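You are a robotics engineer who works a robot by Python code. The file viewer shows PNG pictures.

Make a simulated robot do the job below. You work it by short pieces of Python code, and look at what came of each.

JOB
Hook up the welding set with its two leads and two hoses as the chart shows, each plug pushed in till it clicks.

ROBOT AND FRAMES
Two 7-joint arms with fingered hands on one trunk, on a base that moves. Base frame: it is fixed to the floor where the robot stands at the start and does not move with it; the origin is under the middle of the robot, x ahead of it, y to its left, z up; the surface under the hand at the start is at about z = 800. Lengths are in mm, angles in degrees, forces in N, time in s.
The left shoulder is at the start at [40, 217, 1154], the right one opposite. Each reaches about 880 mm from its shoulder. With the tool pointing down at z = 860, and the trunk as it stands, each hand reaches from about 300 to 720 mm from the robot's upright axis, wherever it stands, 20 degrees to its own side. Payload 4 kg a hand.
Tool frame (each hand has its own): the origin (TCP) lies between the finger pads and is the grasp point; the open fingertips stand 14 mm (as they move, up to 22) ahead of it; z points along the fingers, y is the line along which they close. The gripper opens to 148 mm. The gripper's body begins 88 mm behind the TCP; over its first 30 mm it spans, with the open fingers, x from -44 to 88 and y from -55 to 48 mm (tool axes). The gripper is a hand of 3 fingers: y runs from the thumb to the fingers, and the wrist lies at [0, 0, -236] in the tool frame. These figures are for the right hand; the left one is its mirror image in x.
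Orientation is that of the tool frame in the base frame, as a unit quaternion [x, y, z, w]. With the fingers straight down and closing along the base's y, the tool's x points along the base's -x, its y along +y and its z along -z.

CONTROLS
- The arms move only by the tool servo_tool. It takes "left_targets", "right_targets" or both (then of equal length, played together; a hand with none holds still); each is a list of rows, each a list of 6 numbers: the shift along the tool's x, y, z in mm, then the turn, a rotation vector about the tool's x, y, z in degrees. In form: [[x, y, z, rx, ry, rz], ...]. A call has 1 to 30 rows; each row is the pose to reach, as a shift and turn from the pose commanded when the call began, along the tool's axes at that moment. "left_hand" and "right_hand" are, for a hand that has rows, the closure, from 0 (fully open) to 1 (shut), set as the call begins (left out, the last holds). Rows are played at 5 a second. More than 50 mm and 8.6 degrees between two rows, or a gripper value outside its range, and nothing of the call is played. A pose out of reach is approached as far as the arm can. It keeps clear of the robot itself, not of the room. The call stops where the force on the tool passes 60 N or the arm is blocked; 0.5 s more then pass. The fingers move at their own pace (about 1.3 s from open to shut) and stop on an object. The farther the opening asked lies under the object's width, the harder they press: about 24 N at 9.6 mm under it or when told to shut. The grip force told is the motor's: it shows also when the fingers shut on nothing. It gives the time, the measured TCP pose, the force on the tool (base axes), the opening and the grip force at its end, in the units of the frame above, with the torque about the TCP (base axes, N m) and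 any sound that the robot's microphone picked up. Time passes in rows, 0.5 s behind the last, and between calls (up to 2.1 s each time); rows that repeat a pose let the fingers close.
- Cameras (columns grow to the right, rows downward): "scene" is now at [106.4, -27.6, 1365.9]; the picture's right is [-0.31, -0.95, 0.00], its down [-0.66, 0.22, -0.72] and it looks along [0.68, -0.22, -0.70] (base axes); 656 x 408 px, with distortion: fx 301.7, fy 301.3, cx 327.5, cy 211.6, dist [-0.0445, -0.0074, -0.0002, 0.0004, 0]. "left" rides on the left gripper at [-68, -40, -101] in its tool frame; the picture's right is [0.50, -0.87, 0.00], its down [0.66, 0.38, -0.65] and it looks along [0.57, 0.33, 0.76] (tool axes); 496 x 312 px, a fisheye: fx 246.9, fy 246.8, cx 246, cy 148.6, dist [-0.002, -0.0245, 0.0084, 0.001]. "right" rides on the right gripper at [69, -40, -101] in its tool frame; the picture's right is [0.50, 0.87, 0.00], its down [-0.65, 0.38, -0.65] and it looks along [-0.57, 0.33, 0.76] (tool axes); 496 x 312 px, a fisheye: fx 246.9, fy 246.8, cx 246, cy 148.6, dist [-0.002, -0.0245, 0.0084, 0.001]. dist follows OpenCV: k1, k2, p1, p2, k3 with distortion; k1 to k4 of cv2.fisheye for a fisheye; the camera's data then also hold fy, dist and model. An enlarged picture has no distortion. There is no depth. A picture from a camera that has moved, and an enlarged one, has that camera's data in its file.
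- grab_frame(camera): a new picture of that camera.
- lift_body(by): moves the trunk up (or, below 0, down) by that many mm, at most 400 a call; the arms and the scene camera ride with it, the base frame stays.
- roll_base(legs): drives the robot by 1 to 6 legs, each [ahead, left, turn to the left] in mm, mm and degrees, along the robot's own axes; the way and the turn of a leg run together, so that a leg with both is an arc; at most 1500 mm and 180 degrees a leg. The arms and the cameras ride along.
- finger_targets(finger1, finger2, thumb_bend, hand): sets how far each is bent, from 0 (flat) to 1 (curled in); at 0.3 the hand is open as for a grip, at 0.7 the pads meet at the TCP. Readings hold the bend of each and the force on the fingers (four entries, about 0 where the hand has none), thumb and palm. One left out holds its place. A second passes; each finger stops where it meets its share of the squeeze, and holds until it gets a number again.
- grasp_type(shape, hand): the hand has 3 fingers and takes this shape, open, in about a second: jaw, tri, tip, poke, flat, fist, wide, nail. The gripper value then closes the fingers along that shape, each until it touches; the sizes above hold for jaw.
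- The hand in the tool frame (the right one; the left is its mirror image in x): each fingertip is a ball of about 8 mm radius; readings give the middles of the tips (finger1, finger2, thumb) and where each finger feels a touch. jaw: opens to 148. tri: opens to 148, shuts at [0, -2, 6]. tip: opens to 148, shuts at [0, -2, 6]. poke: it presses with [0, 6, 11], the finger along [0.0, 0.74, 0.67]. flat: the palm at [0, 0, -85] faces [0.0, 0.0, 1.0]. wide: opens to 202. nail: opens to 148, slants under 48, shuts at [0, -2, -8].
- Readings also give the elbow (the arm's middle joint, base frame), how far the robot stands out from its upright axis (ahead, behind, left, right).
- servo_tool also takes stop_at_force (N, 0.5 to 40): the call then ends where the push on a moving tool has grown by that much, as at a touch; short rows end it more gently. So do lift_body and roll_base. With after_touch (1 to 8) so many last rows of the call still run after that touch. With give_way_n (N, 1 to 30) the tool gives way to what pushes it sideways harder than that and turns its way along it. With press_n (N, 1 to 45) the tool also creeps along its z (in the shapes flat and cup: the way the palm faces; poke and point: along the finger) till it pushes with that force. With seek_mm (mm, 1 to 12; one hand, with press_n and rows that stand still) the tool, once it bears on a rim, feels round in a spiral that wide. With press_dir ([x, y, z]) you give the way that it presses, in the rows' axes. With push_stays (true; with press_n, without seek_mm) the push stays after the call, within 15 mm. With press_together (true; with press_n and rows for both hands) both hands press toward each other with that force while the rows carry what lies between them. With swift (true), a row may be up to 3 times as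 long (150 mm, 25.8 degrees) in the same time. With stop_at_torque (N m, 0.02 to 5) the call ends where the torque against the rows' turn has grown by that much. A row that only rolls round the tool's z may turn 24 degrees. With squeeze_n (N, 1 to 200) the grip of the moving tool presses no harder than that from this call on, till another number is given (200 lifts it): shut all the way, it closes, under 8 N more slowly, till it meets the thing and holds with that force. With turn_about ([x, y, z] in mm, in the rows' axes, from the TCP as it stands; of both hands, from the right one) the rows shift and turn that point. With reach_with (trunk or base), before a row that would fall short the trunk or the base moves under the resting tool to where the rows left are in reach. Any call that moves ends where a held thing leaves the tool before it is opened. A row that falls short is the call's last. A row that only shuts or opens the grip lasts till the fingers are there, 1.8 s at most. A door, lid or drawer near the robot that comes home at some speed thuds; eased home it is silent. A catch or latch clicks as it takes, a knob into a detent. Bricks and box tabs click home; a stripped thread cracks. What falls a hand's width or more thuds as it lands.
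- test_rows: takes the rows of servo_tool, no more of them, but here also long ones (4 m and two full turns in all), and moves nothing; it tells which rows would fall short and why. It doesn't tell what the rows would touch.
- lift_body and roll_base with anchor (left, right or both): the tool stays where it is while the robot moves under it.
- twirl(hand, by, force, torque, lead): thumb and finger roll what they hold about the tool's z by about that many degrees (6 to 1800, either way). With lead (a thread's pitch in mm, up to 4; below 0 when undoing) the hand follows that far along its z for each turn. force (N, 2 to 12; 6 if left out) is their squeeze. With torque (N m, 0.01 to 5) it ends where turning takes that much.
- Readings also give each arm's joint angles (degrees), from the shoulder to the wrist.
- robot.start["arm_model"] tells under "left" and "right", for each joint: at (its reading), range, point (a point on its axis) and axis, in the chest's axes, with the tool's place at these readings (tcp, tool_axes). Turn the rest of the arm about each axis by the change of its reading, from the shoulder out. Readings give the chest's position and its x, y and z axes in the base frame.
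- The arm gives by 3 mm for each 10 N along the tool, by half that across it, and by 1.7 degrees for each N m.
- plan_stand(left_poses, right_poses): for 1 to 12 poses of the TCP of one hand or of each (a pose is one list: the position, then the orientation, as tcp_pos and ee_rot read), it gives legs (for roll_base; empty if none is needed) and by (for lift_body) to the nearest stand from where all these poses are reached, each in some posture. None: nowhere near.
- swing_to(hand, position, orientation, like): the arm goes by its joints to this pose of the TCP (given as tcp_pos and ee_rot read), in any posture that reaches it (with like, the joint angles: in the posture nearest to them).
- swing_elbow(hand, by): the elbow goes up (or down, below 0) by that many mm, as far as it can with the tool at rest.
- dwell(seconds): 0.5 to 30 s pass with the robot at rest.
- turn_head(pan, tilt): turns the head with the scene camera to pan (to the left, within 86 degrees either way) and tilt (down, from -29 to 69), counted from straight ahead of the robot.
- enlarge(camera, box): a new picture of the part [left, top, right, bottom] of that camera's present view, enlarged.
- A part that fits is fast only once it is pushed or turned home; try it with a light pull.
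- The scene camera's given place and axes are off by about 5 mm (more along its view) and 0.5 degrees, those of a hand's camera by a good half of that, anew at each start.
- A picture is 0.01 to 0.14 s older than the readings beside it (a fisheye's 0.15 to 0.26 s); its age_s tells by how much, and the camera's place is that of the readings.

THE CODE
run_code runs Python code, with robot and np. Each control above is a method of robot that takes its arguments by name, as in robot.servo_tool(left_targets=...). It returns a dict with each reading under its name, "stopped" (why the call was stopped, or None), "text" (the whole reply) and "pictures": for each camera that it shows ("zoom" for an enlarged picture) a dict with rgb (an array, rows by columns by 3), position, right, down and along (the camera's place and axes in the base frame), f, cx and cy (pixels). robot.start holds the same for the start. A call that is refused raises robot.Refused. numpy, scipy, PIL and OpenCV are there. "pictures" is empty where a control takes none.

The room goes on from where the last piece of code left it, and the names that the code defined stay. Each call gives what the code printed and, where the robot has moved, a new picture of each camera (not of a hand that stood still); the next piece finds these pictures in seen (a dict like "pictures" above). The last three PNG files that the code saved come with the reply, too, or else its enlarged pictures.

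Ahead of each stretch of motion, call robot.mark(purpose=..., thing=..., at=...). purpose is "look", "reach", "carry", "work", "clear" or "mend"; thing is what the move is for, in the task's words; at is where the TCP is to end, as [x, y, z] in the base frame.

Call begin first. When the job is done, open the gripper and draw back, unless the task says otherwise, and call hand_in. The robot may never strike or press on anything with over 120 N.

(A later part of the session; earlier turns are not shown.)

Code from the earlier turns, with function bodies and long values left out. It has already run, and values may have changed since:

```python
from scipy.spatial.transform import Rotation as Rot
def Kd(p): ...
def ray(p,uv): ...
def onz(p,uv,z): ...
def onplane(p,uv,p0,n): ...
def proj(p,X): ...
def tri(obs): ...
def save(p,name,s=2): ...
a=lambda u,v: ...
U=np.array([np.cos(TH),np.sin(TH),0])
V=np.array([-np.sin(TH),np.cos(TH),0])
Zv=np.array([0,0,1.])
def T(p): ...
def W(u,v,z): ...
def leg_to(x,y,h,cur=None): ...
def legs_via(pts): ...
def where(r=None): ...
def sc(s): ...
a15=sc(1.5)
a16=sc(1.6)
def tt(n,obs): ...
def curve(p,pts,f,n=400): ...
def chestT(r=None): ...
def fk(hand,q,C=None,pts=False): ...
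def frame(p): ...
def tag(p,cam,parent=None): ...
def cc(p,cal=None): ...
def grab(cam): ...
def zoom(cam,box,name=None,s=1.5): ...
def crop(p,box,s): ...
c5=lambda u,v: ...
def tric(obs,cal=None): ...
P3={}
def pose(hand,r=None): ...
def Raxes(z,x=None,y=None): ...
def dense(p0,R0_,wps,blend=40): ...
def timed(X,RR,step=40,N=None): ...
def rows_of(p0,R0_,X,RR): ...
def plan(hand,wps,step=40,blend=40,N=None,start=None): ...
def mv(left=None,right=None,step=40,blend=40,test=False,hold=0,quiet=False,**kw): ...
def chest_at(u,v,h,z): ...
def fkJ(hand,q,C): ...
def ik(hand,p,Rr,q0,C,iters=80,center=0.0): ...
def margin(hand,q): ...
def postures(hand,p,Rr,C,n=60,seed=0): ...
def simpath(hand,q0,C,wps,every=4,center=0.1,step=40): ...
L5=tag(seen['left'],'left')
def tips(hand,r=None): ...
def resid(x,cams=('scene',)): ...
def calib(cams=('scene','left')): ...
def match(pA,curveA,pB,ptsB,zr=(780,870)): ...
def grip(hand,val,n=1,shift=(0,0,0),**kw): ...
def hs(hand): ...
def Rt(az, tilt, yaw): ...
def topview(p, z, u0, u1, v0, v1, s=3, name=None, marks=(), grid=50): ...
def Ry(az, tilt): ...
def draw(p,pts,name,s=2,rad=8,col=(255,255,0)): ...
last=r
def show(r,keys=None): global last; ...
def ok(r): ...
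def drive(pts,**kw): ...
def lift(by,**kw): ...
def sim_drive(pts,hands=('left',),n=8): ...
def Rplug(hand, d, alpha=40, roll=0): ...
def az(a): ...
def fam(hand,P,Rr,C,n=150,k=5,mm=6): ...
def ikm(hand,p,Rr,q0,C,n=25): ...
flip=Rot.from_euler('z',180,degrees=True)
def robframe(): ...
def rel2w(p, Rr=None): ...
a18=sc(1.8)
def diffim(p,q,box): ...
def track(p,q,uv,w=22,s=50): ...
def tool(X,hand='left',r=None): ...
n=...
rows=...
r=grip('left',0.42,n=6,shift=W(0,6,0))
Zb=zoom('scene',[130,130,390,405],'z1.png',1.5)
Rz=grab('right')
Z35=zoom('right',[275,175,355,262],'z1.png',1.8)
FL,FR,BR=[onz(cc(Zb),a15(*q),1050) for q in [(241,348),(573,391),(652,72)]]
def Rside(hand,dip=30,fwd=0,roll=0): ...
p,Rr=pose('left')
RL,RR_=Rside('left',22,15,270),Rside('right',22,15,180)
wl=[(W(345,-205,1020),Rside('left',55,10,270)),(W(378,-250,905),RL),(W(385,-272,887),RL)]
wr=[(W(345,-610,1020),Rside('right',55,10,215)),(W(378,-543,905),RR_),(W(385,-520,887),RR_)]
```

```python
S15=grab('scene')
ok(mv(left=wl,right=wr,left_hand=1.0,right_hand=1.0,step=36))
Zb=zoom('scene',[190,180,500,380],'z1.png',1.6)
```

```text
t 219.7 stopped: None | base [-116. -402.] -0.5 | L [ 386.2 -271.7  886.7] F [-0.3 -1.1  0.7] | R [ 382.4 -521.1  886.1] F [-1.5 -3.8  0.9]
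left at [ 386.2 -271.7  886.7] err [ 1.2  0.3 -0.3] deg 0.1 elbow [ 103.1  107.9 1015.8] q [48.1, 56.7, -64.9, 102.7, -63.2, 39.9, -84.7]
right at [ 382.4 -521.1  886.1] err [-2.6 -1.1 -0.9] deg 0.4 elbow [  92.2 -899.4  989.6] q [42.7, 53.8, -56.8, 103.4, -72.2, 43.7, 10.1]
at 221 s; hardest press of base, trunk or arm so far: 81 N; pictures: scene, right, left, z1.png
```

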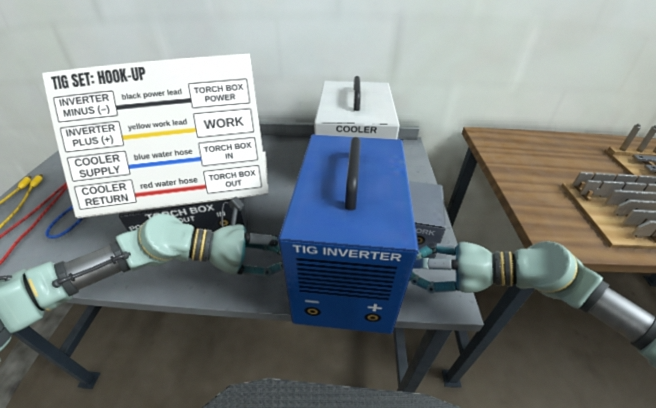

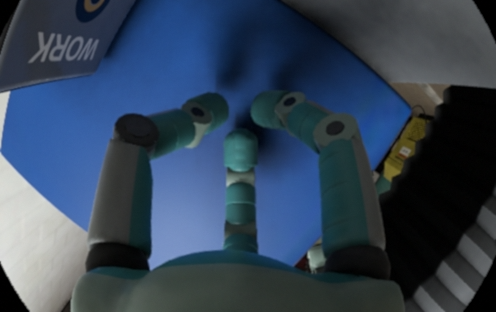

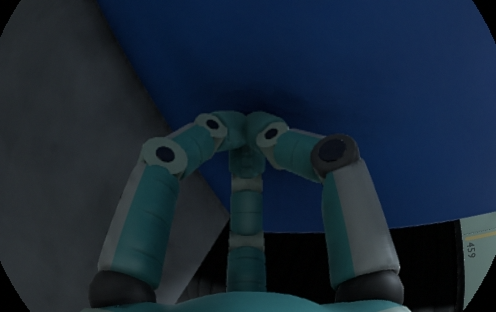

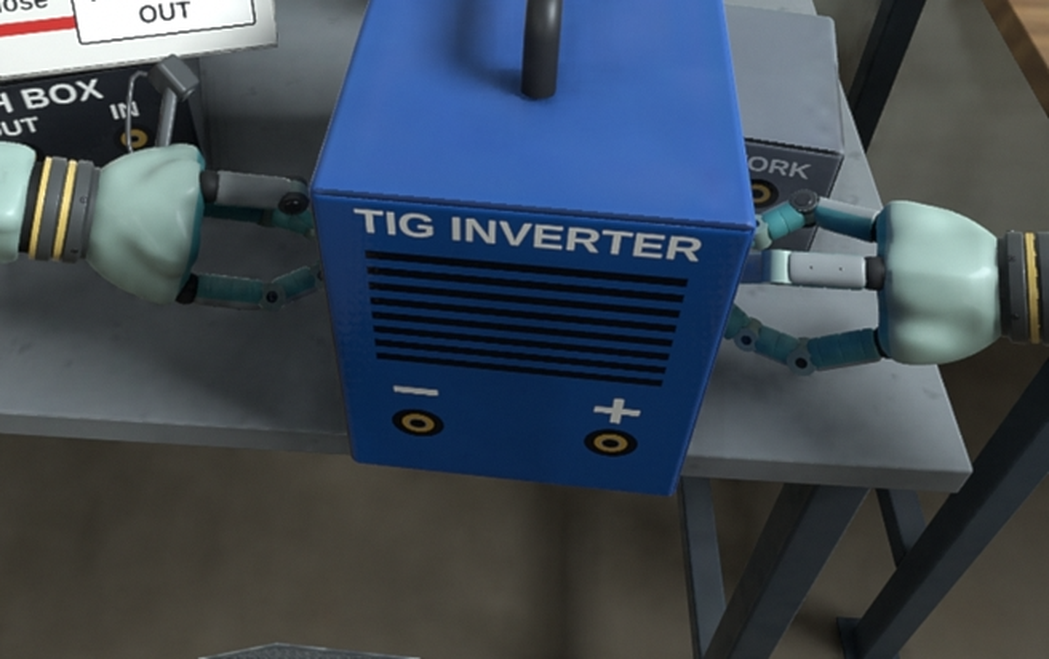

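```python
hs('left');hs('right'); print([T(t) for t in tips('right')],[T(t) for t in tips('left')])
print(last['text'])
Rz=grab('right'); save(Rz,'z2.png',2)
```

```text
left w 0.1 F 23.9 bend [0.71, 0.71, 0.7] ff [0.0, 0.0, 0.1, 0.1, 0.0, 0.0] tips [[-4.2, 3.1, 7.0], [6.1, 3.0, 5.1], [0.4, -5.6, 4.3]] force [-0.3 -1.1  0.7] tq [0.01, 0.02, -0.01]
   right w 58.2 F 0.0 bend [0.54, 0.57, 0.53] ff [0.1, 3.2, 0.0, 0.1, 0.1, 0.1] tips [[32.2, 18.4, 5.6], [-28.5, 16.1, 5.3], [0.0, -39.9, 5.9]] force [-1.5 -3.8  0.9] tq [0.14, -0.06, 0.09]
[array([ 366.1, -523.7,  852.4]), array([ 368.1, -502.1,  909.1]), array([ 422.5, -525.1,  887.8])] [array([ 392. , -275.9,  881.7]), array([ 381.6, -276.6,  881.5]), array([ 386.9, -277.8,  890.3])]
time_s: 219.7
left_tcp_pos: [286.6, -375.3, 886.7]
left_ee_rot: [0.056, 0.823, -0.565, 0.019]
left_contact_force: [-0.6, -1.0, 0.7]
left_torque: [0.01, 0.02, -0.01]
left_grip_width: 0.1
left_grip_force: 23.9
left_shape: jaw
left_bend: [0.71, 0.71, 0.7]
left_finger forces: [0.0, 0.0, 0.1, 0.1, 0.0, 0.0]
left_fingertips: [[-4.2, 3.1, 7.0], [6.1, 3.0, 5.1], [0.4, -5.6, 4.3]]
left_joint angles: [48.1, 56.7, -64.9, 102.7, -63.2, 39.9, -84.7]
left_elbow: [130.8, 71.9, 1015.8]
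right_tcp_pos: [208.0, -612.0, 886.1]
right_ee_rot: [-0.429, 0.703, 0.244, 0.512]
right_contact_force: [-2.6, -3.2, 0.9]
right_torque: [0.14, -0.06, 0.09]
right_grip_width: 58.2
right_grip_force: 0.0
right_shape: jaw
right_bend: [0.54, 0.57, 0.53]
right_finger forces: [0.1, 3.2, 0.0, 0.1, 0.1, 0.1]
right_fingertips: [[32.2, 18.4, 5.6], [-28.5, 16.1, 5.3], [0.0, -39.9, 5.9]]
right_touch: [-, [-27.7, 16.7, 15.6], -]
right_joint angles: [42.7, 53.8, -56.8, 103.4, -72.2, 43.7, 10.1]
right_elbow: [-182.5, -885.5, 989.6]
left joints allow a turn about the tool's z of: [90.0, -340.0]
right joints allow a turn about the tool's z of: [250.0, -180.0]
trunk travel left (down, up): [-325.0, 181.0]
robot x, y, heading: [-231.9, -348.6, -18.0]
stands out: [561.0, 276.0, 583.0, 576.0]
chest position: [-225.2, -348.3, 1153.9]
chest axes: [[0.952, -0.3062, -0.0034], [0.3062, 0.952, 0.0006], [0.003, -0.0016, 1.0]]
head pan, tilt: [5.1, 42.0]
hardest press of base, trunk or arm so far: 81 N
stops so far: 1
at 221 s; hardest press of base, trunk or arm so far: 81 N; pictures: z2.png
```

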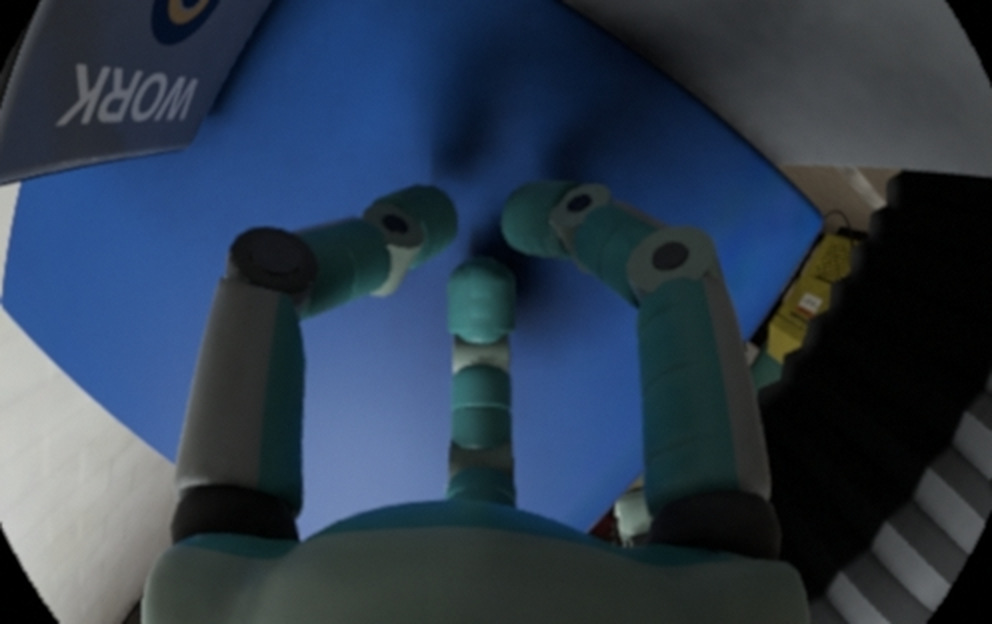

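```python
r=grip('right',1.0,n=1)
robot.mark(purpose='work',thing='inverter',at=list(W(322,-285,885)))
(pl,Rl),(pr,Rr)=pose('left'),pose('right')
def both(D):
    return dict(left_targets=[list(Rl.inv().apply(W(*d[0])))+[0,0,0] for d in D],right_targets=[list(Rr.inv().apply(W(*d[1])))+[0,0,0] for d in D])
D=[((0,-min(12,4*i),0),(min(3,i),min(13,4.4*i),0)) for i in range(1,4)]
D+=[D[-1]]*7
D+=[((-4*i,-12,0),(3-4*i,13,0)) for i in range(1,13)]
r=robot.servo_tool(**both(D),press_n=36,press_together=True); show(r); hs('left'); hs('right')
Zb=zoom('scene',[190,130,500,380],'z1.png',1.6)
```

```text
t 222.7 stopped: None | base [-116. -402.] -0.5 | L [ 386.4 -271.4  886.3] F [ 0.1 -0.2  0.4] | R [ 382.3 -519.8  886.4] F [ 0.2 -0.7  0.2]
   right w 0.0 F 24.1 bend [0.71, 0.71, 0.7] ff [0.0, 0.0, 0.0, 0.1, 0.1, 0.1] tips [[5.8, 3.2, 5.2], [-4.0, 3.6, 5.7], [1.0, -5.9, 4.6]] force [ 0.2 -0.7  0.2] tq [-0.02, 0.04, 0.01]
t 227.6 stopped: None | base [-116. -402.] -0.5 | L [ 353.8 -281.5  888.4] F [24.3 35.2 -0.3] | R [ 352.8 -505.8  887.3] F [ 23.1 -35.1  -0.7]
   left w 0.1 F 23.8 bend [0.67, 0.71, 0.74] ff [33.1, 0.1, 0.1, 0.0, 0.0, 0.0] tips [[-11.4, 4.7, 8.2], [1.4, 9.1, 3.9], [-0.1, -0.3, 2.1]] force [24.3 35.2 -0.3] tq [0.13, -0.08, 0.81]
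   right w 0.0 F 24.4 bend [0.72, 0.73, 0.69] ff [0.1, 0.0, 0.1, 0.1, 42.9, 0.1] tips [[5.9, -4.4, 5.1], [-4.1, -4.1, 4.4], [0.1, -13.5, 7.2]] force [ 23.1 -35.1  -0.7] tq [-0.03, 0.05, -1.01]
at 228 s; hardest press of base, trunk or arm so far: 81 N; pictures: scene, right, left, z1.png
```

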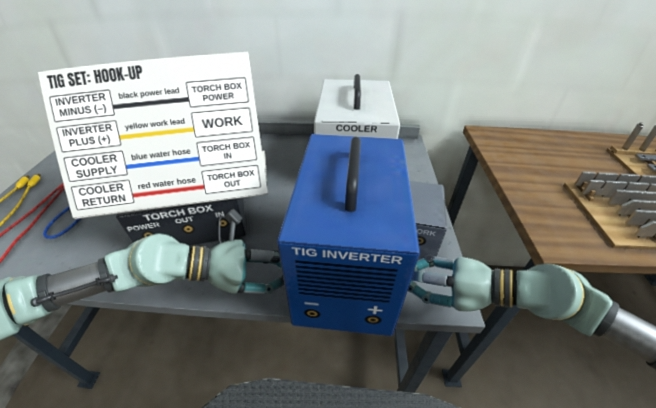

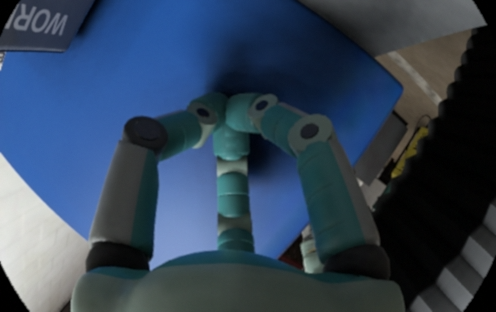

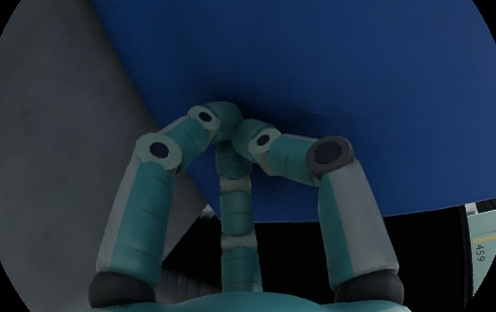

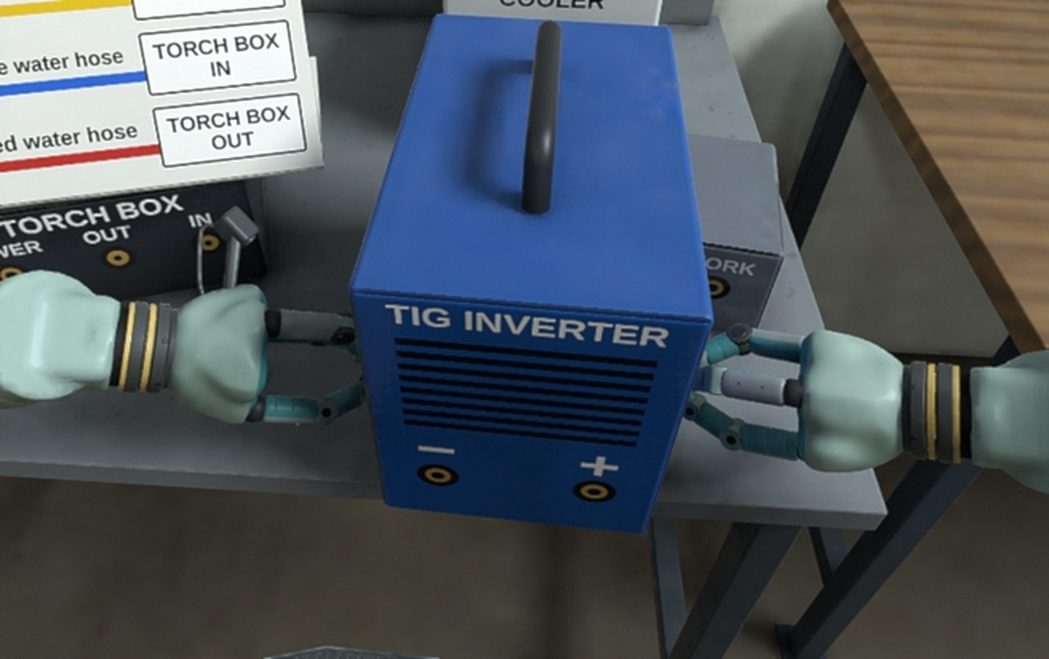

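```python
(pl,Rl),(pr,Rr)=pose('left'),pose('right')
D=[((d,0,z_),(d,0,z_)) for d,z_ in [(2,0),(4,2),(4,4),(4,6),(4,7)]]
D+=[((4-3.5*i,0,7+0.15*i),(4-3.5*i,0,7+0.15*i)) for i in range(1,13)]
r=robot.servo_tool(**both(D),press_n=43,press_together=True); show(r); hs('left'); hs('right')
Zb=zoom('scene',[190,130,500,380],'z1.png',1.6)
print([T(onz(cc(grab('scene')),q,861)) for q in [(312,313),(373,319)]])
```

```text
t 231.4 stopped: None | base [-116. -402.] -0.5 | L [ 320.1 -285.9  895.2] F [28.3 40.5 -2.4] | R [ 317.7 -506.1  894.4] F [ 26.  -43.2   1.5]
   left w 0.1 F 23.8 bend [0.59, 0.72, 0.78] ff [34.2, 0.1, 0.1, 0.1, 0.1, 0.0] tips [[-22.4, 8.7, 13.2], [-1.8, 11.2, 3.8], [-0.7, 2.7, 0.0]] force [28.3 40.5 -2.4] tq [0.35, -0.26, 1.29]
   right w 0.0 F 23.6 bend [0.73, 0.73, 0.68] ff [0.0, 0.0, 0.1, 0.0, 45.4, 0.1] tips [[5.5, -7.2, 3.4], [-4.3, -8.9, 3.0], [-0.5, -18.5, 9.9]] force [ 26.  -43.2   1.5] tq [0.2, -0.22, -1.5]
[array([ 282. , -338.5,  861. ]), array([ 280.4, -449.1,  861. ])]
at 231 s; hardest press of base, trunk or arm so far: 81 N; pictures: scene, right, left, z1.png
```

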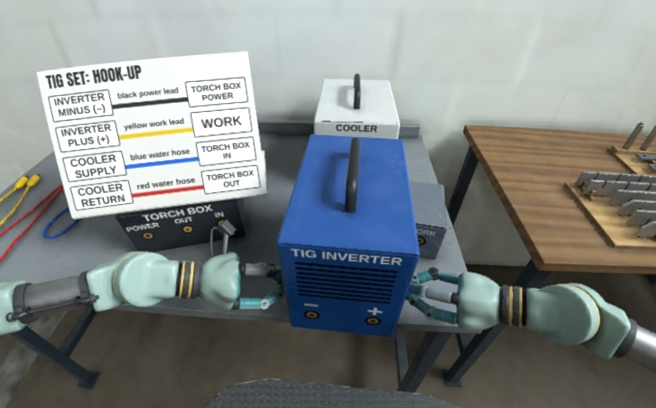

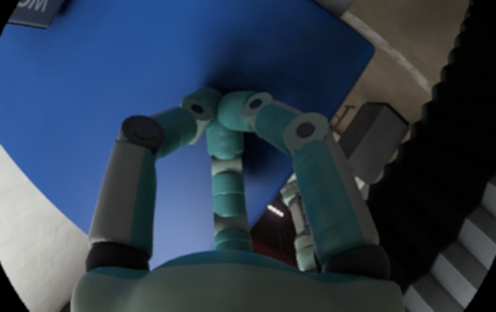

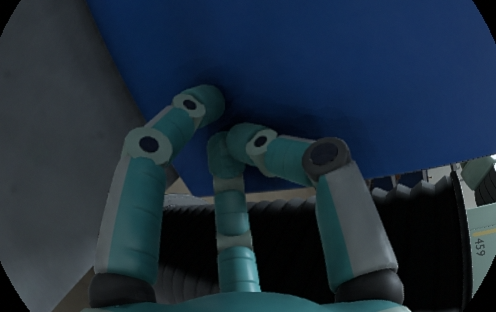

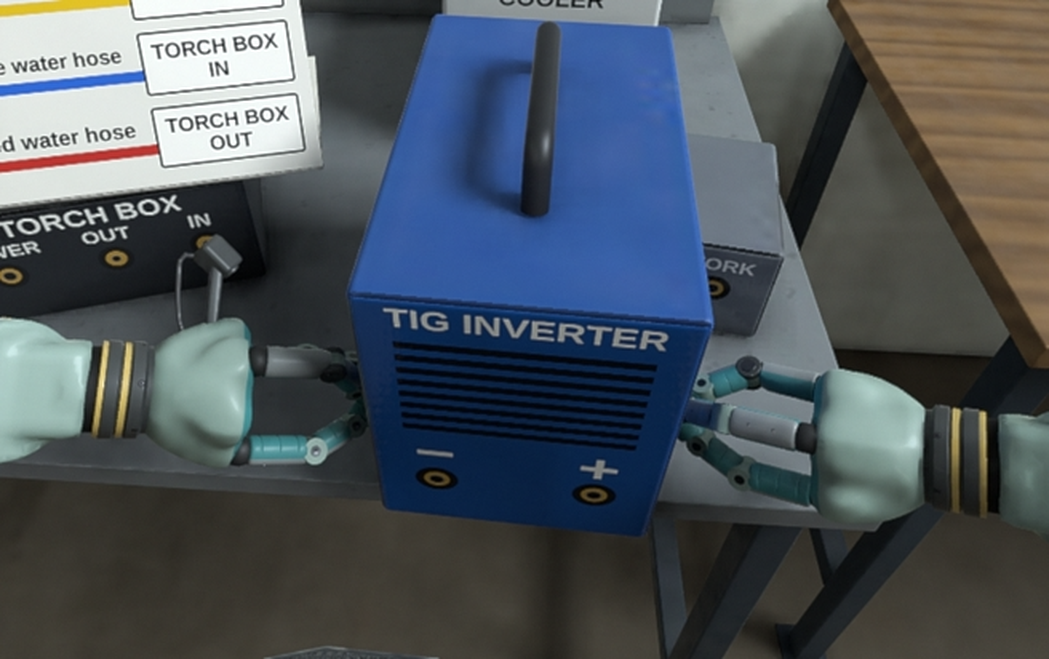

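```python
robot.mark(purpose='mend',thing='inverter',at=list(W(405,-285,866)))
(pl,Rl),(pr,Rr)=pose('left'),pose('right')
D=[((du,dv,dz),(du,-dv,dz)) for du,dv,dz in [(8,5,0),(16,14,-1),(22,24,-3),(45,28,-12),(80,28,-24),(100,25,-30),(102,21,-30)]]
r=robot.servo_tool(**both(D)); show(r); ok(r)
robot.mark(purpose='work',thing='inverter',at=list(W(330,-285,900)))
(pl,Rl),(pr,Rr)=pose('left'),pose('right')
dl,dr=(-283.5-T(pl)[1]),(-507-T(pr)[1]); print(dl,dr)
D=[((0,dl,0),(0,dr,0))]*8
D+=[((-3.5*i,dl,1.7*i),(-3.5*i,dr,1.7*i)) for i in range(1,19)]
r=robot.servo_tool(**both(D),press_n=43,press_together=True); show(r); hs('left'); hs('right')
Zb=zoom('scene',[190,130,500,380],'z1.png',1.6)
```

```text
t 233.2 stopped: None | base [-117. -402.] -0.5 | L [ 395.8 -281.9  865.5] F [-18.9  26.8   5.3] | R [ 392.8 -507.8  866.5] F [-18.8 -28.3   2.3]
-1.5697823196635454 0.7924742207336521
t 238.9 stopped: None | base [-116. -402.] -0.5 | L [ 355.4 -290.3  888.2] F [ 23.3  40.9 -12.2] | R [ 352.8 -505.   884.7] F [ 17.5 -48.7 -14.3]
   left w 0.1 F 24.0 bend [0.53, 0.82, 0.9] ff [14.8, 0.1, 0.0, 0.0, 48.8, 0.0] tips [[-30.1, 19.6, 15.7], [-20.0, -0.4, -6.9], [-0.1, 9.0, -1.9]] force [ 23.3  40.9 -12.2] tq [0.42, -0.33, 0.6]
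   right w 0.0 F 24.0 bend [0.73, 0.73, 0.69] ff [0.0, 0.0, 0.0, 0.0, 60.4, 0.0] tips [[6.3, -5.6, 2.8], [-3.9, -4.7, 2.8], [-0.1, -14.8, 8.3]] force [ 17.5 -48.7 -14.3] tq [-0.12, 0.36, -1.24]
at 239 s; hardest press of base, trunk or arm so far: 81 N; pictures: scene, right, left, z1.png
```

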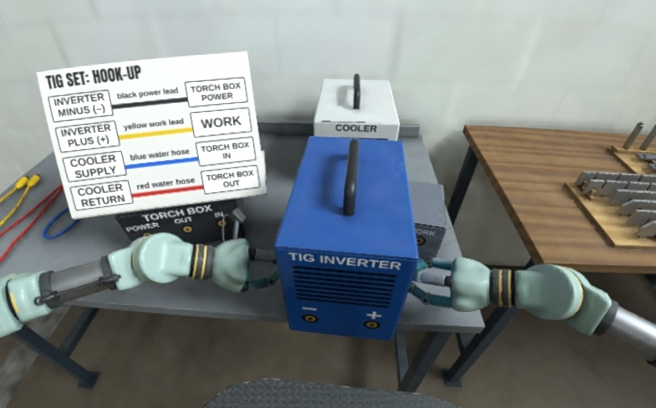

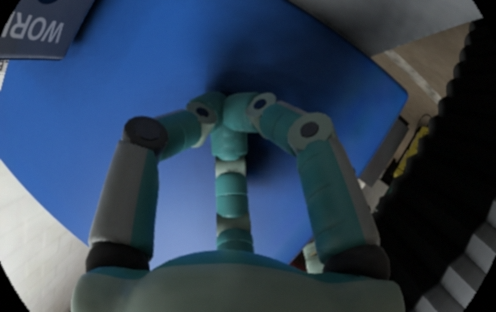

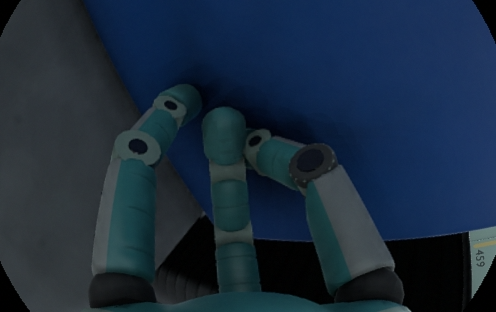

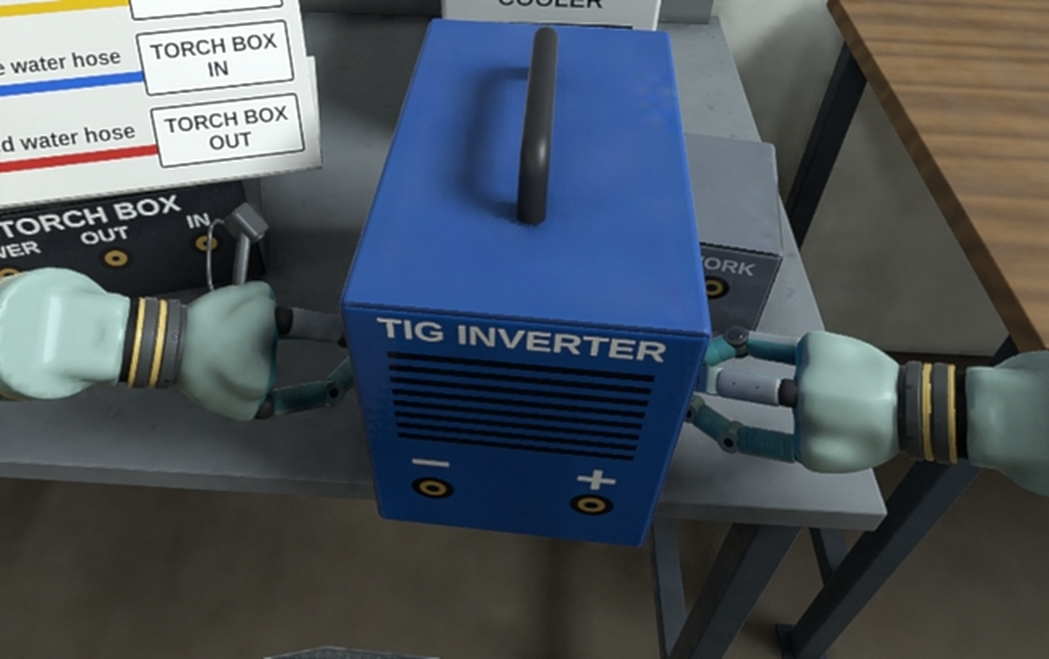

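```python
(pl,Rl),(pr,Rr)=pose('left'),pose('right')
D=[((-3.6*i,0,1.0*i),(-3.6*i,0,1.0*i)) for i in range(1,16)]
r=robot.servo_tool(**both(D),press_n=43,press_together=True); show(r); hs('left'); hs('right')
Zb=zoom('scene',[190,130,500,380],'z1.png',1.6)
```

```text
t 242.5 stopped: None | base [-116. -402.] -0.5 | L [ 299.9 -288.9  902.8] F [ 20.8  42.3 -12.9] | R [ 298.4 -504.9  901.8] F [ 19.7 -43.7 -12.9]
   left w 0.1 F 23.6 bend [0.53, 0.82, 0.9] ff [15.5, 0.0, 0.0, 0.1, 48.8, 0.0] tips [[-29.4, 21.9, 14.6], [-20.0, -0.4, -6.9], [-0.1, 9.0, -1.9]] force [ 20.8  42.3 -12.9] tq [0.47, -0.34, 0.61]
   right w 0.0 F 23.6 bend [0.73, 0.73, 0.69] ff [0.0, 0.0, 0.1, 0.0, 54.9, 0.1] tips [[6.3, -5.6, 2.8], [-4.4, -6.8, 2.5], [0.5, -15.6, 9.1]] force [ 19.7 -43.7 -12.9] tq [-0.11, 0.32, -1.24]
at 243 s; hardest press of base, trunk or arm so far: 81 N; pictures: scene, right, left, z1.png
```

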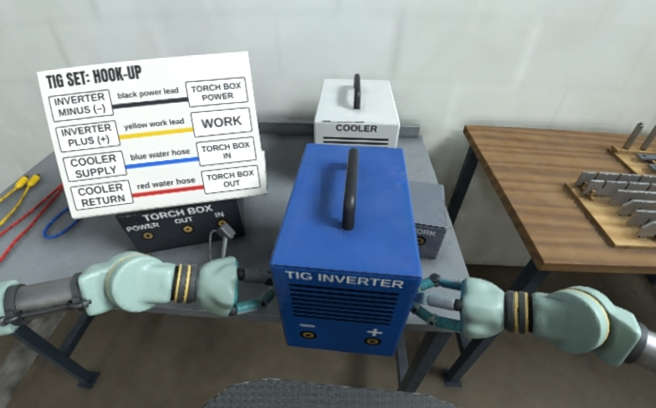

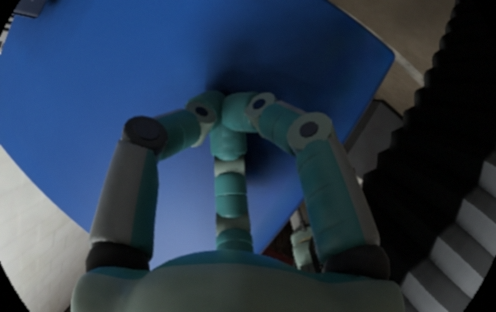

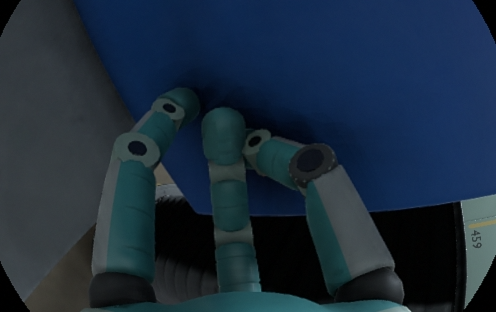

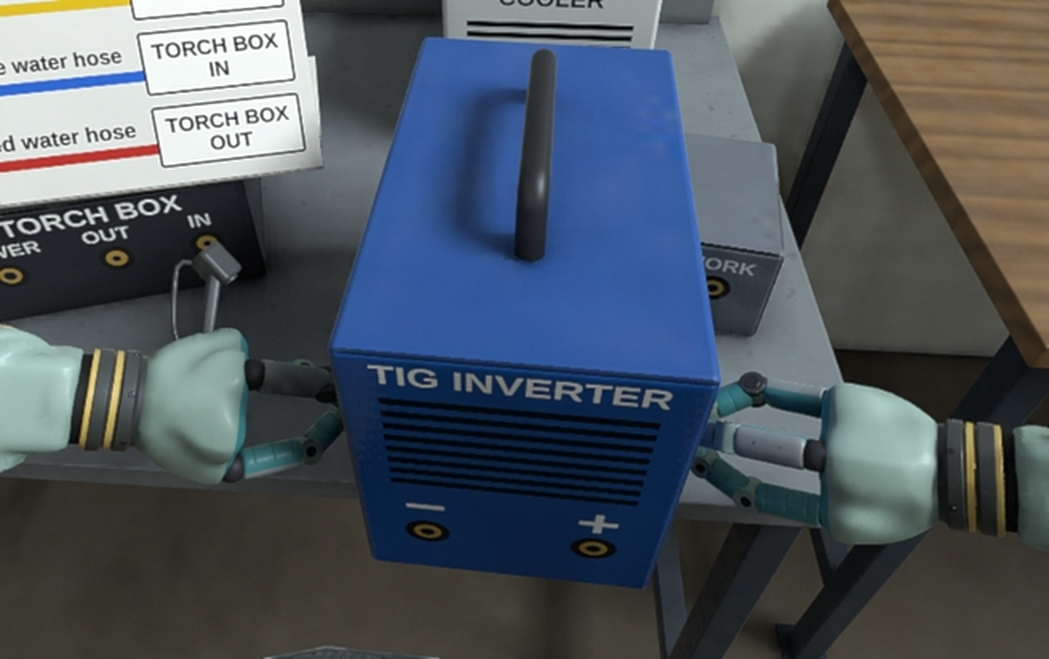

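```python
q=cc(Zb)
print('top',[T(onz(q,a16(*x),1050)) for x in [(331,350),(719,382),(422,39),(671,51)]])
print('bot',[T(onz(q,a16(*x),802)) for x in [(373,559),(644,588)]],'sock',[T(onz(q,a16(*x),861)) for x in [(427,531),(592,548)]])
print('edge',[T(onz(q,a16(*x),802)) for x in [(0,461),(350,481),(670,501)]])
```

```text
top [array([ 241.4, -295.8, 1050. ]), array([ 240.1, -490.1, 1050. ]), array([ 554.6, -295.8, 1050. ]), array([ 554.2, -494.4, 1050. ])]
bot [array([ 242.4, -293.8,  802. ]), array([ 240.4, -488.9,  802. ])] sock [array([ 239.6, -336.7,  861. ]), array([ 238.5, -446.5,  861. ])]
edge [array([291.3,  20.1, 802. ]), array([ 300.8, -263.9,  802. ]), array([ 307.8, -513. ,  802. ])]
at 243 s; hardest press of base, trunk or arm so far: 81 N; pictures: none, as the robot has not moved
```

```python
(pl,Rl),(pr,Rr)=pose('left'),pose('right')
D=[((-3.55*i,0,1.0*i),(-3.55*i,0,1.0*i)) for i in range(1,12)]
e=D[-1][0]; D+=[((e[0]+du,0,e[2]+dz),)*2 for du,dz in [(0,0),(0,0),(5,-2),(11,-4),(15,-6)]]
r=robot.servo_tool(**both(D),press_n=43,press_together=True); show(r); ok(r)
robot.mark(purpose='clear',thing='inverter',at=list(W(270,-200,1000)))
(pl,Rl),(pr,Rr)=pose('left'),pose('right')
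D=[((0,dv,0),(0,-dv,0)) for dv in (6,14,24,36,52,72)]
r=robot.servo_tool(**both(D)); show(r); hs('left'); hs('right')
Zb=zoom('scene',[190,130,500,400],'z1.png',1.6)
```

```text
t 246.1 stopped: None | base [-116. -397.] -0.3 | L [ 260.7 -289.1  910.8] F [-7.6 47.9 -2.1] | R [ 262.6 -503.9  911. ] F [  2.1 -49.9  -4.4]
t 248.0 stopped: None | base [-114. -399.] -0.4 | L [ 266.5 -236.6  912.3] F [-0.3  0.   0.4] | R [ 264.  -554.8  913.1] F [ 0.9 -0.8 -0.4]
   left w 0.1 F 24.3 bend [0.71, 0.8, 0.7] ff [0.1, 0.0, 0.0, 0.0, 0.1, 0.0] tips [[-1.6, 7.1, 5.9], [-14.0, -3.8, -4.6], [-0.3, -3.3, 5.0]] force [-0.3  0.   0.4] tq [-0.01, 0.0, 0.01]
   right w 0.0 F 23.8 bend [0.72, 0.73, 0.7] ff [0.1, 0.0, 0.0, 0.0, 0.0, 0.0] tips [[6.7, -3.7, 4.5], [-4.0, -3.0, 3.9], [-0.2, -10.6, 8.3]] force [ 0.9 -0.8 -0.4] tq [-0.05, -0.03, 0.0]
at 250 s; hardest press of base, trunk or arm so far: 81 N; pictures: scene, right, left, z1.png
```

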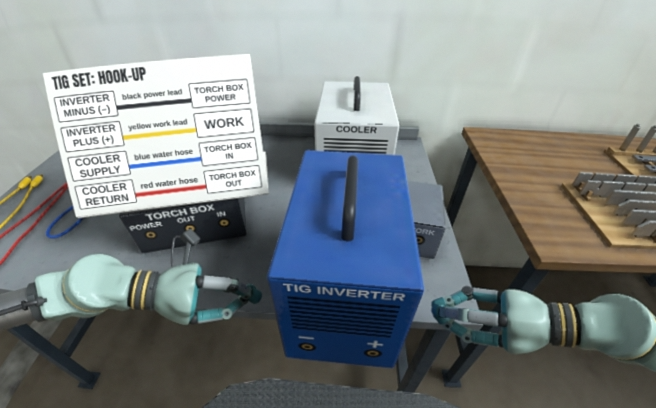

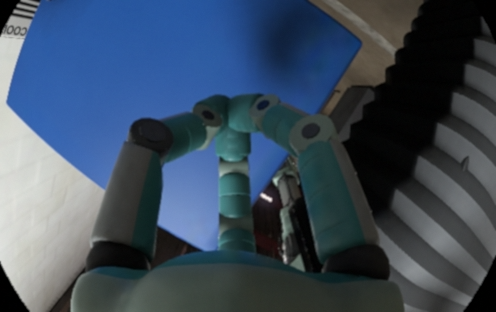

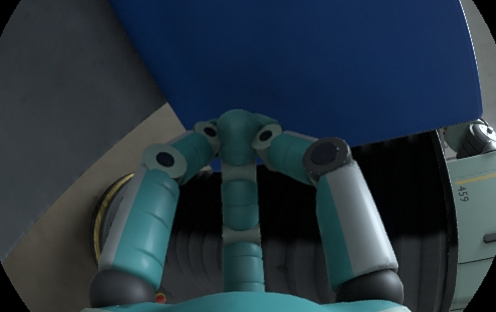

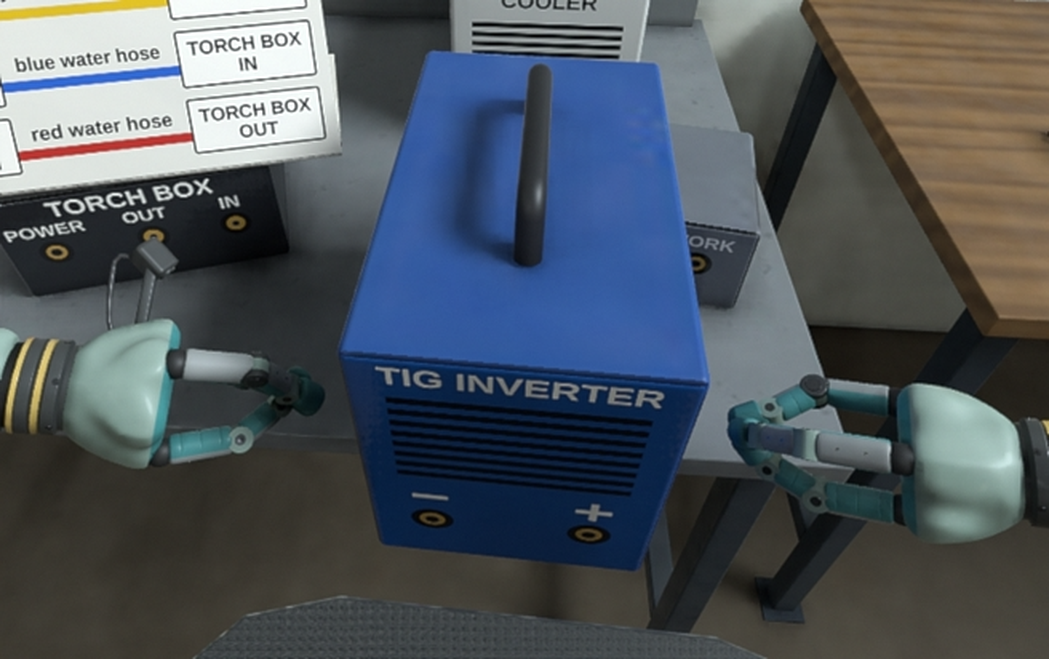

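```python
q=cc(Zb)
tops=[T(onz(q,a16(*x),1050)) for x in [(341,355),(709,384),(426,53),(657,64)]]; print(tops)
print('bot',[T(onz(q,a16(*x),802)) for x in [(381,544),(639,570)]])
OB={}
def obox(name,c,half,yaw=0,pitch=0):
    OB[name]=(np.array(c,float),Rot.from_euler('ZY',[yaw,pitch],degrees=True).as_matrix(),np.array(half,float))
def set_inv(u,v,yaw):
    obox('inv',(u,v,926),(158,99,125),yaw); obox('handle',(u,v,1078),(93,11,26),yaw)
ic=np.mean(tops,0); print(ic); set_inv(ic[0],ic[1],0)
obox('cooler',(874,-397,911),(154,105,109),1.5); obox('chandle',(874,-397,1045),(90,11,26),1.5)
obox('work',(557,-566,855),(78,49,54),-6.5)
obox('table',(665,25,780),(380,705,22),1.0)
tb=np.array([np.cos(np.radians(19)),np.sin(np.radians(19))])
obox('torch',(464+97*tb[0],-16+97*tb[1],866),(97,134,65),19)
obox('chartbase',(466+98*tb[0],-11+98*tb[1],933),(100,212,3),18)
ch0=np.array([466,-11,937]); ch1=np.array([546+66,238-200,1193]); d=ch1-ch0
obox('chart',(ch0+ch1)/2,(np.linalg.norm(d)/2,212,3),18,-np.degrees(np.arctan2(d[2],np.hypot(d[0],d[1]))))
def sdist(name,P):
    c,Rm,h=OB[name]; q=np.abs((P-c)@Rm)-h
    return np.linalg.norm(np.maximum(q,0),axis=1)+np.minimum(q.max(1),0)
TM=np.array([U,V,Zv])
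def handspheres(hand,rho=(10,10,25)):
    sx=-1 if hand=='left' else 1; S=[]
    for (dx,dy),r_ in zip([(sx*.866,.5),(-sx*.866,.5),(0,-1)],rho):
        pip=44+0.45*(r_-8)
        for rr,zz,rad in [(r_,6,8.5),(r_+13,-14,9),((r_+13+pip)/2,-27,9),(pip,-40,9.5),((pip+38)/2,-64,9),(38,-95,14)]: S.append((dx*rr,dy*rr,zz,rad,'finger'))
    S+=[(0,0,-115,40,'body'),(0,0,-150,32,'body'),(0,0,-175,31,'body'),(0,0,-205,36,'wrist'),(sx*72,-42,-108,16,'cam'),(sx*50,-29,-108,9,'cam')]
    return S
def spheres(hand,q,C,rho=(10,10,25),p=None,Rr=None):
    x,Rm,P,A=fkJ(hand,q,C); S=handspheres(hand,rho)
    if p is not None: x,Rm=p,Rr.as_matrix()
    X=[x+Rm@np.array(s[:3]) for s in S]; R_=[s[3] for s in S]; N=[s[4] for s in S]
    for t,rad in [(0,42),(.2,42),(.4,34),(.6,34),(.8,42),(1,44)]: X.append(P[5]+(P[4]-P[5])*t); R_.append(rad); N.append('fore')
    X.append((P[3]+P[4])/2); R_.append(55); N.append('elbow'); X.append(P[3]); R_.append(69); N.append('elbow')
    for t in (.25,.5,.75): X.append(P[3]+(P[1]-P[3])*t); R_.append(58); N.append('upper')
    return np.array(X)@TM.T,np.array(R_),N
def clear(hand,q,C,skip=(),**k):
    X,R_,N=spheres(hand,q,C,**k); out=[]
    for o in OB:
        if o in skip: continue
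        d=sdist(o,X)-R_; i=d.argmin(); out.append((round(float(d[i])),o,N[i]))
    return sorted(out)[:3]
SOCK={k:P3[k].copy() for k in ['POWER','OUT','IN','SUPPLY','RETURN']}; SDIR=dict(POWER=az(19),OUT=az(19),IN=az(19),SUPPLY=az(1.5),RETURN=az(1.5))
print(np.degrees(np.arctan2(*T(SOCK['POWER']-SOCK['IN'])[[1,0]]))-90)
def Rp(hand,d,alpha,rear=False,roll=0):
    Rr=Rplug(hand,d,alpha,0); d=np.array(d)/np.linalg.norm(d)
    if rear: Rr=Rr*flip
    yy=Rr.apply([0,1,0]); sg=np.sign(np.cross(d,yy)@Zv)
    return Rot.from_rotvec(d*np.radians(roll)*sg)*Rr
for st in [(-10,0,20,1153),(-10,-40,25,1153),(-30,-60,15,1153),(0,20,10,1153),(-10,-40,25,1250)]:
    C=chest_at(*st); print(st)
    for hand,s,rear,q0 in [('left','IN',False,[100,30,-100,90,-120,100,-40]),('left','OUT',False,[100,30,-100,90,-120,100,-40]),('right','SUPPLY',True,[115,45,-100,90,-120,100,110]),('right','RETURN',True,[115,45,-100,90,-120,100,110])]:
        for back in (32,54):
            Rr=Rp(hand,SDIR[s],25,rear); q,m=ikm(hand,SOCK[s]-SDIR[s]*back+Zv*5,Rr,q0,C)
            print('  ',s,back,q.round(),m,clear(hand,q,C,skip=('table',)))
```

```text
[array([ 213., -297., 1050.]), array([ 213.4, -490.9, 1050. ]), array([ 527. , -294.6, 1050. ]), array([ 527.5, -491.7, 1050. ])]
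bot [array([ 214.9, -294.5,  802. ]), array([ 214.6, -491.4,  802. ])]
[ 370.2 -393.5 1050. ]
19.099192860567143
(-10, 0, 20, 1153)
   IN 32 [  82.  -22.  -97.   76. -156.  111.  -22.] -1 [(-34, 'torch', 'finger'), (-18, 'chart', 'cam'), (-10, 'chartbase', 'finger')]
   IN 54 [  82.  -22.  -97.   80. -158.  115.  -20.] -1 [(-18, 'torch', 'finger'), (-5, 'chart', 'cam'), (-4, 'chartbase', 'finger')]
   OUT 32 [  93.  -18. -107.   95. -142.   99.   -4.] 5 [(4, 'torch', 'finger'), (9, 'chartbase', 'finger'), (14, 'chart', 'finger')]
   OUT 54 [  94.  -19. -107.   99. -142.  100.   -0.] 4 [(26, 'torch', 'finger'), (29, 'chartbase', 'finger'), (32, 'chart', 'finger')]
   SUPPLY 32 [  82.   74.  -93.   86. -125.   69.  107.] 39 [(-22, 'handle', 'upper'), (3, 'cooler', 'finger'), (6, 'inv', 'fore')]
   SUPPLY 54 [  80.   77.  -91.   92. -127.   70.  110.] 37 [(-21, 'handle', 'upper'), (-3, 'inv', 'fore'), (25, 'cooler', 'finger')]
   RETURN 32 [  73.   78.  -82.   70. -113.   65.   85.] 51 [(-24, 'handle', 'upper'), (3, 'cooler', 'finger'), (3, 'inv', 'fore')]
   RETURN 54 [  68.   82.  -78.   77. -115.   65.   88.] 49 [(-11, 'handle', 'upper'), (-4, 'inv', 'fore'), (13, 'work', 'finger')]
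(-10, -40, 25, 1153)
   IN 32 [  83.  -22.  -98.   80. -154.  108.  -22.] -1 [(-24, 'torch', 'finger'), (-9, 'chart', 'finger'), (-8, 'chartbase', 'finger')]
   IN 54 [  83.  -22.  -98.   84. -156.  112.  -20.] -1 [(-6, 'torch', 'finger'), (5, 'chartbase', 'finger'), (8, 'chart', 'cam')]
   OUT 32 [  95.  -17. -108.   97. -140.   94.   -5.] 6 [(4, 'torch', 'finger'), (9, 'chartbase', 'finger'), (14, 'chart', 'finger')]
   OUT 54 [  95.  -17. -108.  101. -141.   96.   -1.] 6 [(26, 'torch', 'finger'), (29, 'chartbase', 'finger'), (32, 'chart', 'finger')]
   SUPPLY 32 [  78.   79.  -89.   93. -130.   71.  114.] 34 [(-16, 'handle', 'upper'), (3, 'cooler', 'finger'), (7, 'inv', 'fore')]
   SUPPLY 54 [  76.   82.  -87.   98. -132.   72.  117.] 32 [(-10, 'handle', 'upper'), (-2, 'inv', 'fore'), (25, 'cooler', 'finger')]
   RETURN 32 [  64.   85.  -75.   80. -117.   65.   94.] 47 [(-4, 'handle', 'upper'), (3, 'cooler', 'finger'), (5, 'inv', 'fore')]
   RETURN 54 [  50.   88.  -63.   86. -118.   64.   98.] 46 [(-3, 'inv', 'fore'), (9, 'handle', 'upper'), (13, 'work', 'finger')]
(-30, -60, 15, 1153)
   IN 32 [  93.  -16. -107.   86. -140.   96.   -8.] 7 [(4, 'torch', 'finger'), (7, 'chartbase', 'finger'), (13, 'chart', 'finger')]
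   IN 54 [  93.  -17. -107.   90. -140.   98.   -5.] 6 [(26, 'torch', 'finger'), (28, 'chartbase', 'finger'), (30, 'chart', 'finger')]
   OUT 32 [  98.   -5. -112.  103. -138.   91.    1.] 18 [(4, 'torch', 'finger'), (9, 'chartbase', 'finger'), (14, 'chart', 'finger')]
   OUT 54 [  98.   -6. -112.  107. -139.   93.    5.] 17 [(26, 'torch', 'finger'), (29, 'chartbase', 'finger'), (32, 'chart', 'finger')]
   SUPPLY 32 [  86.   58.  -98.   80. -126.   69.  112.] 38 [(-14, 'handle', 'upper'), (3, 'cooler', 'finger'), (7, 'inv', 'fore')]
   SUPPLY 54 [  87.   61.  -99.   86. -128.   70.  116.] 36 [(-10, 'handle', 'fore'), (-1, 'inv', 'fore'), (25, 'cooler', 'finger')]
   RETURN 32 [  82.   65.  -92.   69. -117.   66.   93.] 47 [(3, 'cooler', 'finger'), (3, 'handle', 'upper'), (4, 'inv', 'fore')]
   RETURN 54 [  80.   69.  -90.   76. -120.   67.   96.] 44 [(-5, 'inv', 'fore'), (13, 'work', 'finger'), (17, 'handle', 'upper')]
(0, 20, 10, 1153)
   IN 32 [  90.  -22. -104.   81. -143.  104.   -6.] -1 [(0, 'torch', 'finger'), (5, 'chartbase', 'finger'), (11, 'chart', 'finger')]
   IN 54 [  89.  -22. -103.   84. -147.  108.   -6.] -1 [(16, 'torch', 'finger'), (19, 'chartbase', 'finger'), (22, 'chart', 'finger')]
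   OUT 32 [  97.  -12. -110.  101. -139.   98.    7.] 11 [(4, 'torch', 'finger'), (9, 'chartbase', 'finger'), (14, 'chart', 'finger')]
   OUT 54 [  97.  -14. -110.  104. -139.  100.   10.] 9 [(26, 'torch', 'finger'), (29, 'chartbase', 'finger'), (32, 'chart', 'finger')]
   SUPPLY 32 [  84.   61.  -95.   78. -122.   68.  102.] 42 [(-29, 'handle', 'fore'), (3, 'cooler', 'finger'), (5, 'inv', 'fore')]
   SUPPLY 54 [  84.   64.  -96.   85. -124.   68.  106.] 40 [(-27, 'handle', 'fore'), (-3, 'inv', 'fore'), (25, 'cooler', 'finger')]
   RETURN 32 [  80.   64.  -88.   62. -112.   67.   79.] 52 [(-24, 'handle', 'upper'), (2, 'inv', 'fore'), (3, 'cooler', 'finger')]
   RETURN 54 [  78.   68.  -86.   69. -114.   67.   83.] 50 [(-12, 'handle', 'upper'), (-6, 'inv', 'fore'), (13, 'work', 'finger')]
(-10, -40, 25, 1250)
   IN 32 [  69.  -22. -103.   73. -163.  102.  -22.] -1 [(-21, 'torch', 'finger'), (-11, 'chart', 'cam'), (-6, 'chartbase', 'finger')]
   IN 54 [  70.  -22. -105.   77. -163.  104.  -18.] -1 [(-1, 'torch', 'finger'), (6, 'chart', 'cam'), (13, 'chartbase', 'finger')]
   OUT 32 [  83.  -18. -116.   91. -149.   90.   -2.] 5 [(4, 'torch', 'finger'), (9, 'chartbase', 'finger'), (14, 'chart', 'finger')]
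   OUT 54 [  83.  -19. -117.   94. -151.   92.    1.] 4 [(26, 'torch', 'finger'), (29, 'chartbase', 'finger'), (32, 'chart', 'finger')]
   SUPPLY 32 [  65.   74.  -89.   86. -130.   55.  123.] 34 [(3, 'cooler', 'finger'), (9, 'handle', 'fore'), (15, 'inv', 'fore')]
   SUPPLY 54 [  62.   77.  -88.   92. -133.   56.  127.] 31 [(3, 'handle', 'fore'), (7, 'inv', 'fore'), (25, 'cooler', 'finger')]
   RETURN 32 [  51.   79.  -75.   73. -112.   49.   99.] 52 [(3, 'cooler', 'finger'), (13, 'inv', 'fore'), (17, 'work', 'cam')]
   RETURN 54 [  46.   82.  -72.   79. -115.   47.  104.] 49 [(6, 'inv', 'fore'), (13, 'work', 'finger'), (25, 'cooler', 'finger')]
at 250 s; hardest press of base, trunk or arm so far: 81 N; pictures: none, as the robot has not moved
```

```python
def swivel(hand,p,Rr,q,C,span=(-24,24)):
    out=[q]
    for sg in (1,-1):
        qq=q.copy(); prev=None
        for i in range(int(abs(span[sg>0])/6)):
            x,Rm,P,A=fkJ(hand,qq,C); nv=np.linalg.svd(np.r_[np.cross(A,x-P).T,300*A.T])[2][-1]
            nv=nv*(np.sign(nv[2])*sg if prev is None else np.sign(nv@prev)); prev=nv
            qq,e=ik(hand,p,Rr,qq+6*nv,C)
            if e>1: break
            out.append(qq)
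    return out
res=[]
for u,v in [(-75,-250),(-75,-330),(-75,-410),(-50,-150)]:
  for h in (0,15,30):
    for zt in (1200,1280):
        C=chest_at(u,v,h,zt); row=[]
        for hand,s,rear,q0 in [('left','IN',False,[100,30,-100,90,-120,100,-40]),('left','OUT',False,[100,30,-100,90,-120,100,-40]),('right','SUPPLY',True,[85,55,-95,80,-120,70,110]),('right','RETURN',True,[85,55,-95,80,-120,70,110])]:
            Rr=Rp(hand,SDIR[s],24,rear); q,m=ikm(hand,SOCK[s]-SDIR[s]*32+Zv*5,Rr,q0,C,n=10); q4=q[3]
            q,m2=ikm(hand,SOCK[s]-SDIR[s]*54+Zv*5,Rr,q,C,n=10)
            X,R_,N=spheres(hand,q,C); a=np.array([n in('fore','elbow','upper','wrist') for n in N])
            row.append((min(m,m2),round(q4),round(min((sdist(o,X[a])-R_[a]).min() for o in OB))))
        print((u,v,h,zt),row)
```

```text
(-75, -250, 0, 1200) [(19, 108, 114), (13, 116, 142), (17, 11, -17), (34, 28, 1)]
(-75, -250, 0, 1280) [(13, 101, 114), (6, 109, 142), (-1, 17, -17), (-1, 6, -40)]
(-75, -250, 15, 1200) [(25, 94, 114), (21, 103, 142), (37, 59, 6), (39, 61, 4)]
(-75, -250, 15, 1280) [(19, 86, 114), (15, 96, 142), (37, 48, 10), (40, 51, 8)]
(-75, -250, 30, 1200) [(15, 78, 114), (26, 89, 142), (29, 78, 8), (33, 78, 5)]
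(-75, -250, 30, 1280) [(13, 70, 114), (20, 81, 142), (27, 70, 11), (33, 70, 11)]
(-75, -330, 0, 1200) [(17, 111, 114), (12, 116, 142), (-1, 17, -27), (22, 17, 1)]
(-75, -330, 0, 1280) [(10, 104, 114), (5, 109, 142), (-1, 17, -15), (-1, 5, 3)]
(-75, -330, 15, 1200) [(24, 97, 114), (20, 103, 142), (37, 50, 6), (38, 59, 6)]
(-75, -330, 15, 1280) [(18, 89, 114), (15, 96, 142), (36, 36, 9), (38, 49, 9)]
(-75, -330, 30, 1200) [(24, 81, 114), (28, 88, 142), (28, 73, 9), (29, 78, 7)]
(-75, -330, 30, 1280) [(22, 73, 114), (22, 80, 142), (27, 64, 11), (28, 70, 12)]
(-75, -410, 0, 1200) [(16, 110, 114), (16, 112, 142), (-1, 4, -23), (-1, 17, 0)]
(-75, -410, 0, 1280) [(10, 103, 114), (9, 105, 142), (-1, 3, -29), (-1, 15, 2)]
(-75, -410, 15, 1200) [(24, 96, 114), (23, 99, 142), (26, 29, 5), (37, 52, 6)]
(-75, -410, 15, 1280) [(19, 89, 114), (18, 92, 142), (-1, 16, 2), (37, 40, 9)]
(-75, -410, 30, 1200) [(30, 80, 114), (31, 83, 142), (30, 63, 10), (29, 74, 9)]
(-75, -410, 30, 1280) [(27, 72, 114), (26, 75, 142), (28, 53, 11), (26, 66, 12)]
(-50, -150, 0, 1200) [(23, 105, 114), (16, 117, 130), (41, 49, -12), (46, 43, 0)]
(-50, -150, 0, 1280) [(17, 98, 114), (8, 110, 142), (36, 35, -8), (42, 25, 4)]
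(-50, -150, 15, 1200) [(18, 91, 114), (22, 105, 142), (34, 72, 5), (41, 67, 3)]
(-50, -150, 15, 1280) [(16, 84, 114), (14, 97, 142), (33, 64, 10), (42, 58, 8)]
(-50, -150, 30, 1200) [(4, 77, 114), (15, 91, 142), (29, 87, 7), (38, 80, 4)]
(-50, -150, 30, 1280) [(2, 69, 114), (13, 84, 142), (26, 79, 11), (39, 72, 11)]
at 250 s; hardest press of base, trunk or arm so far: 81 N; pictures: none, as the robot has not moved
```

```python
Lc=grab('left'); Rc=grab('right'); save(Lc,'z1.png',2.5); save(Rc,'z2.png',2.5); rc_=last
save(L5,'z3.png',2.5)
```

```text
at 252 s; hardest press of base, trunk or arm so far: 81 N; pictures: z1.png, z2.png, z3.png
```

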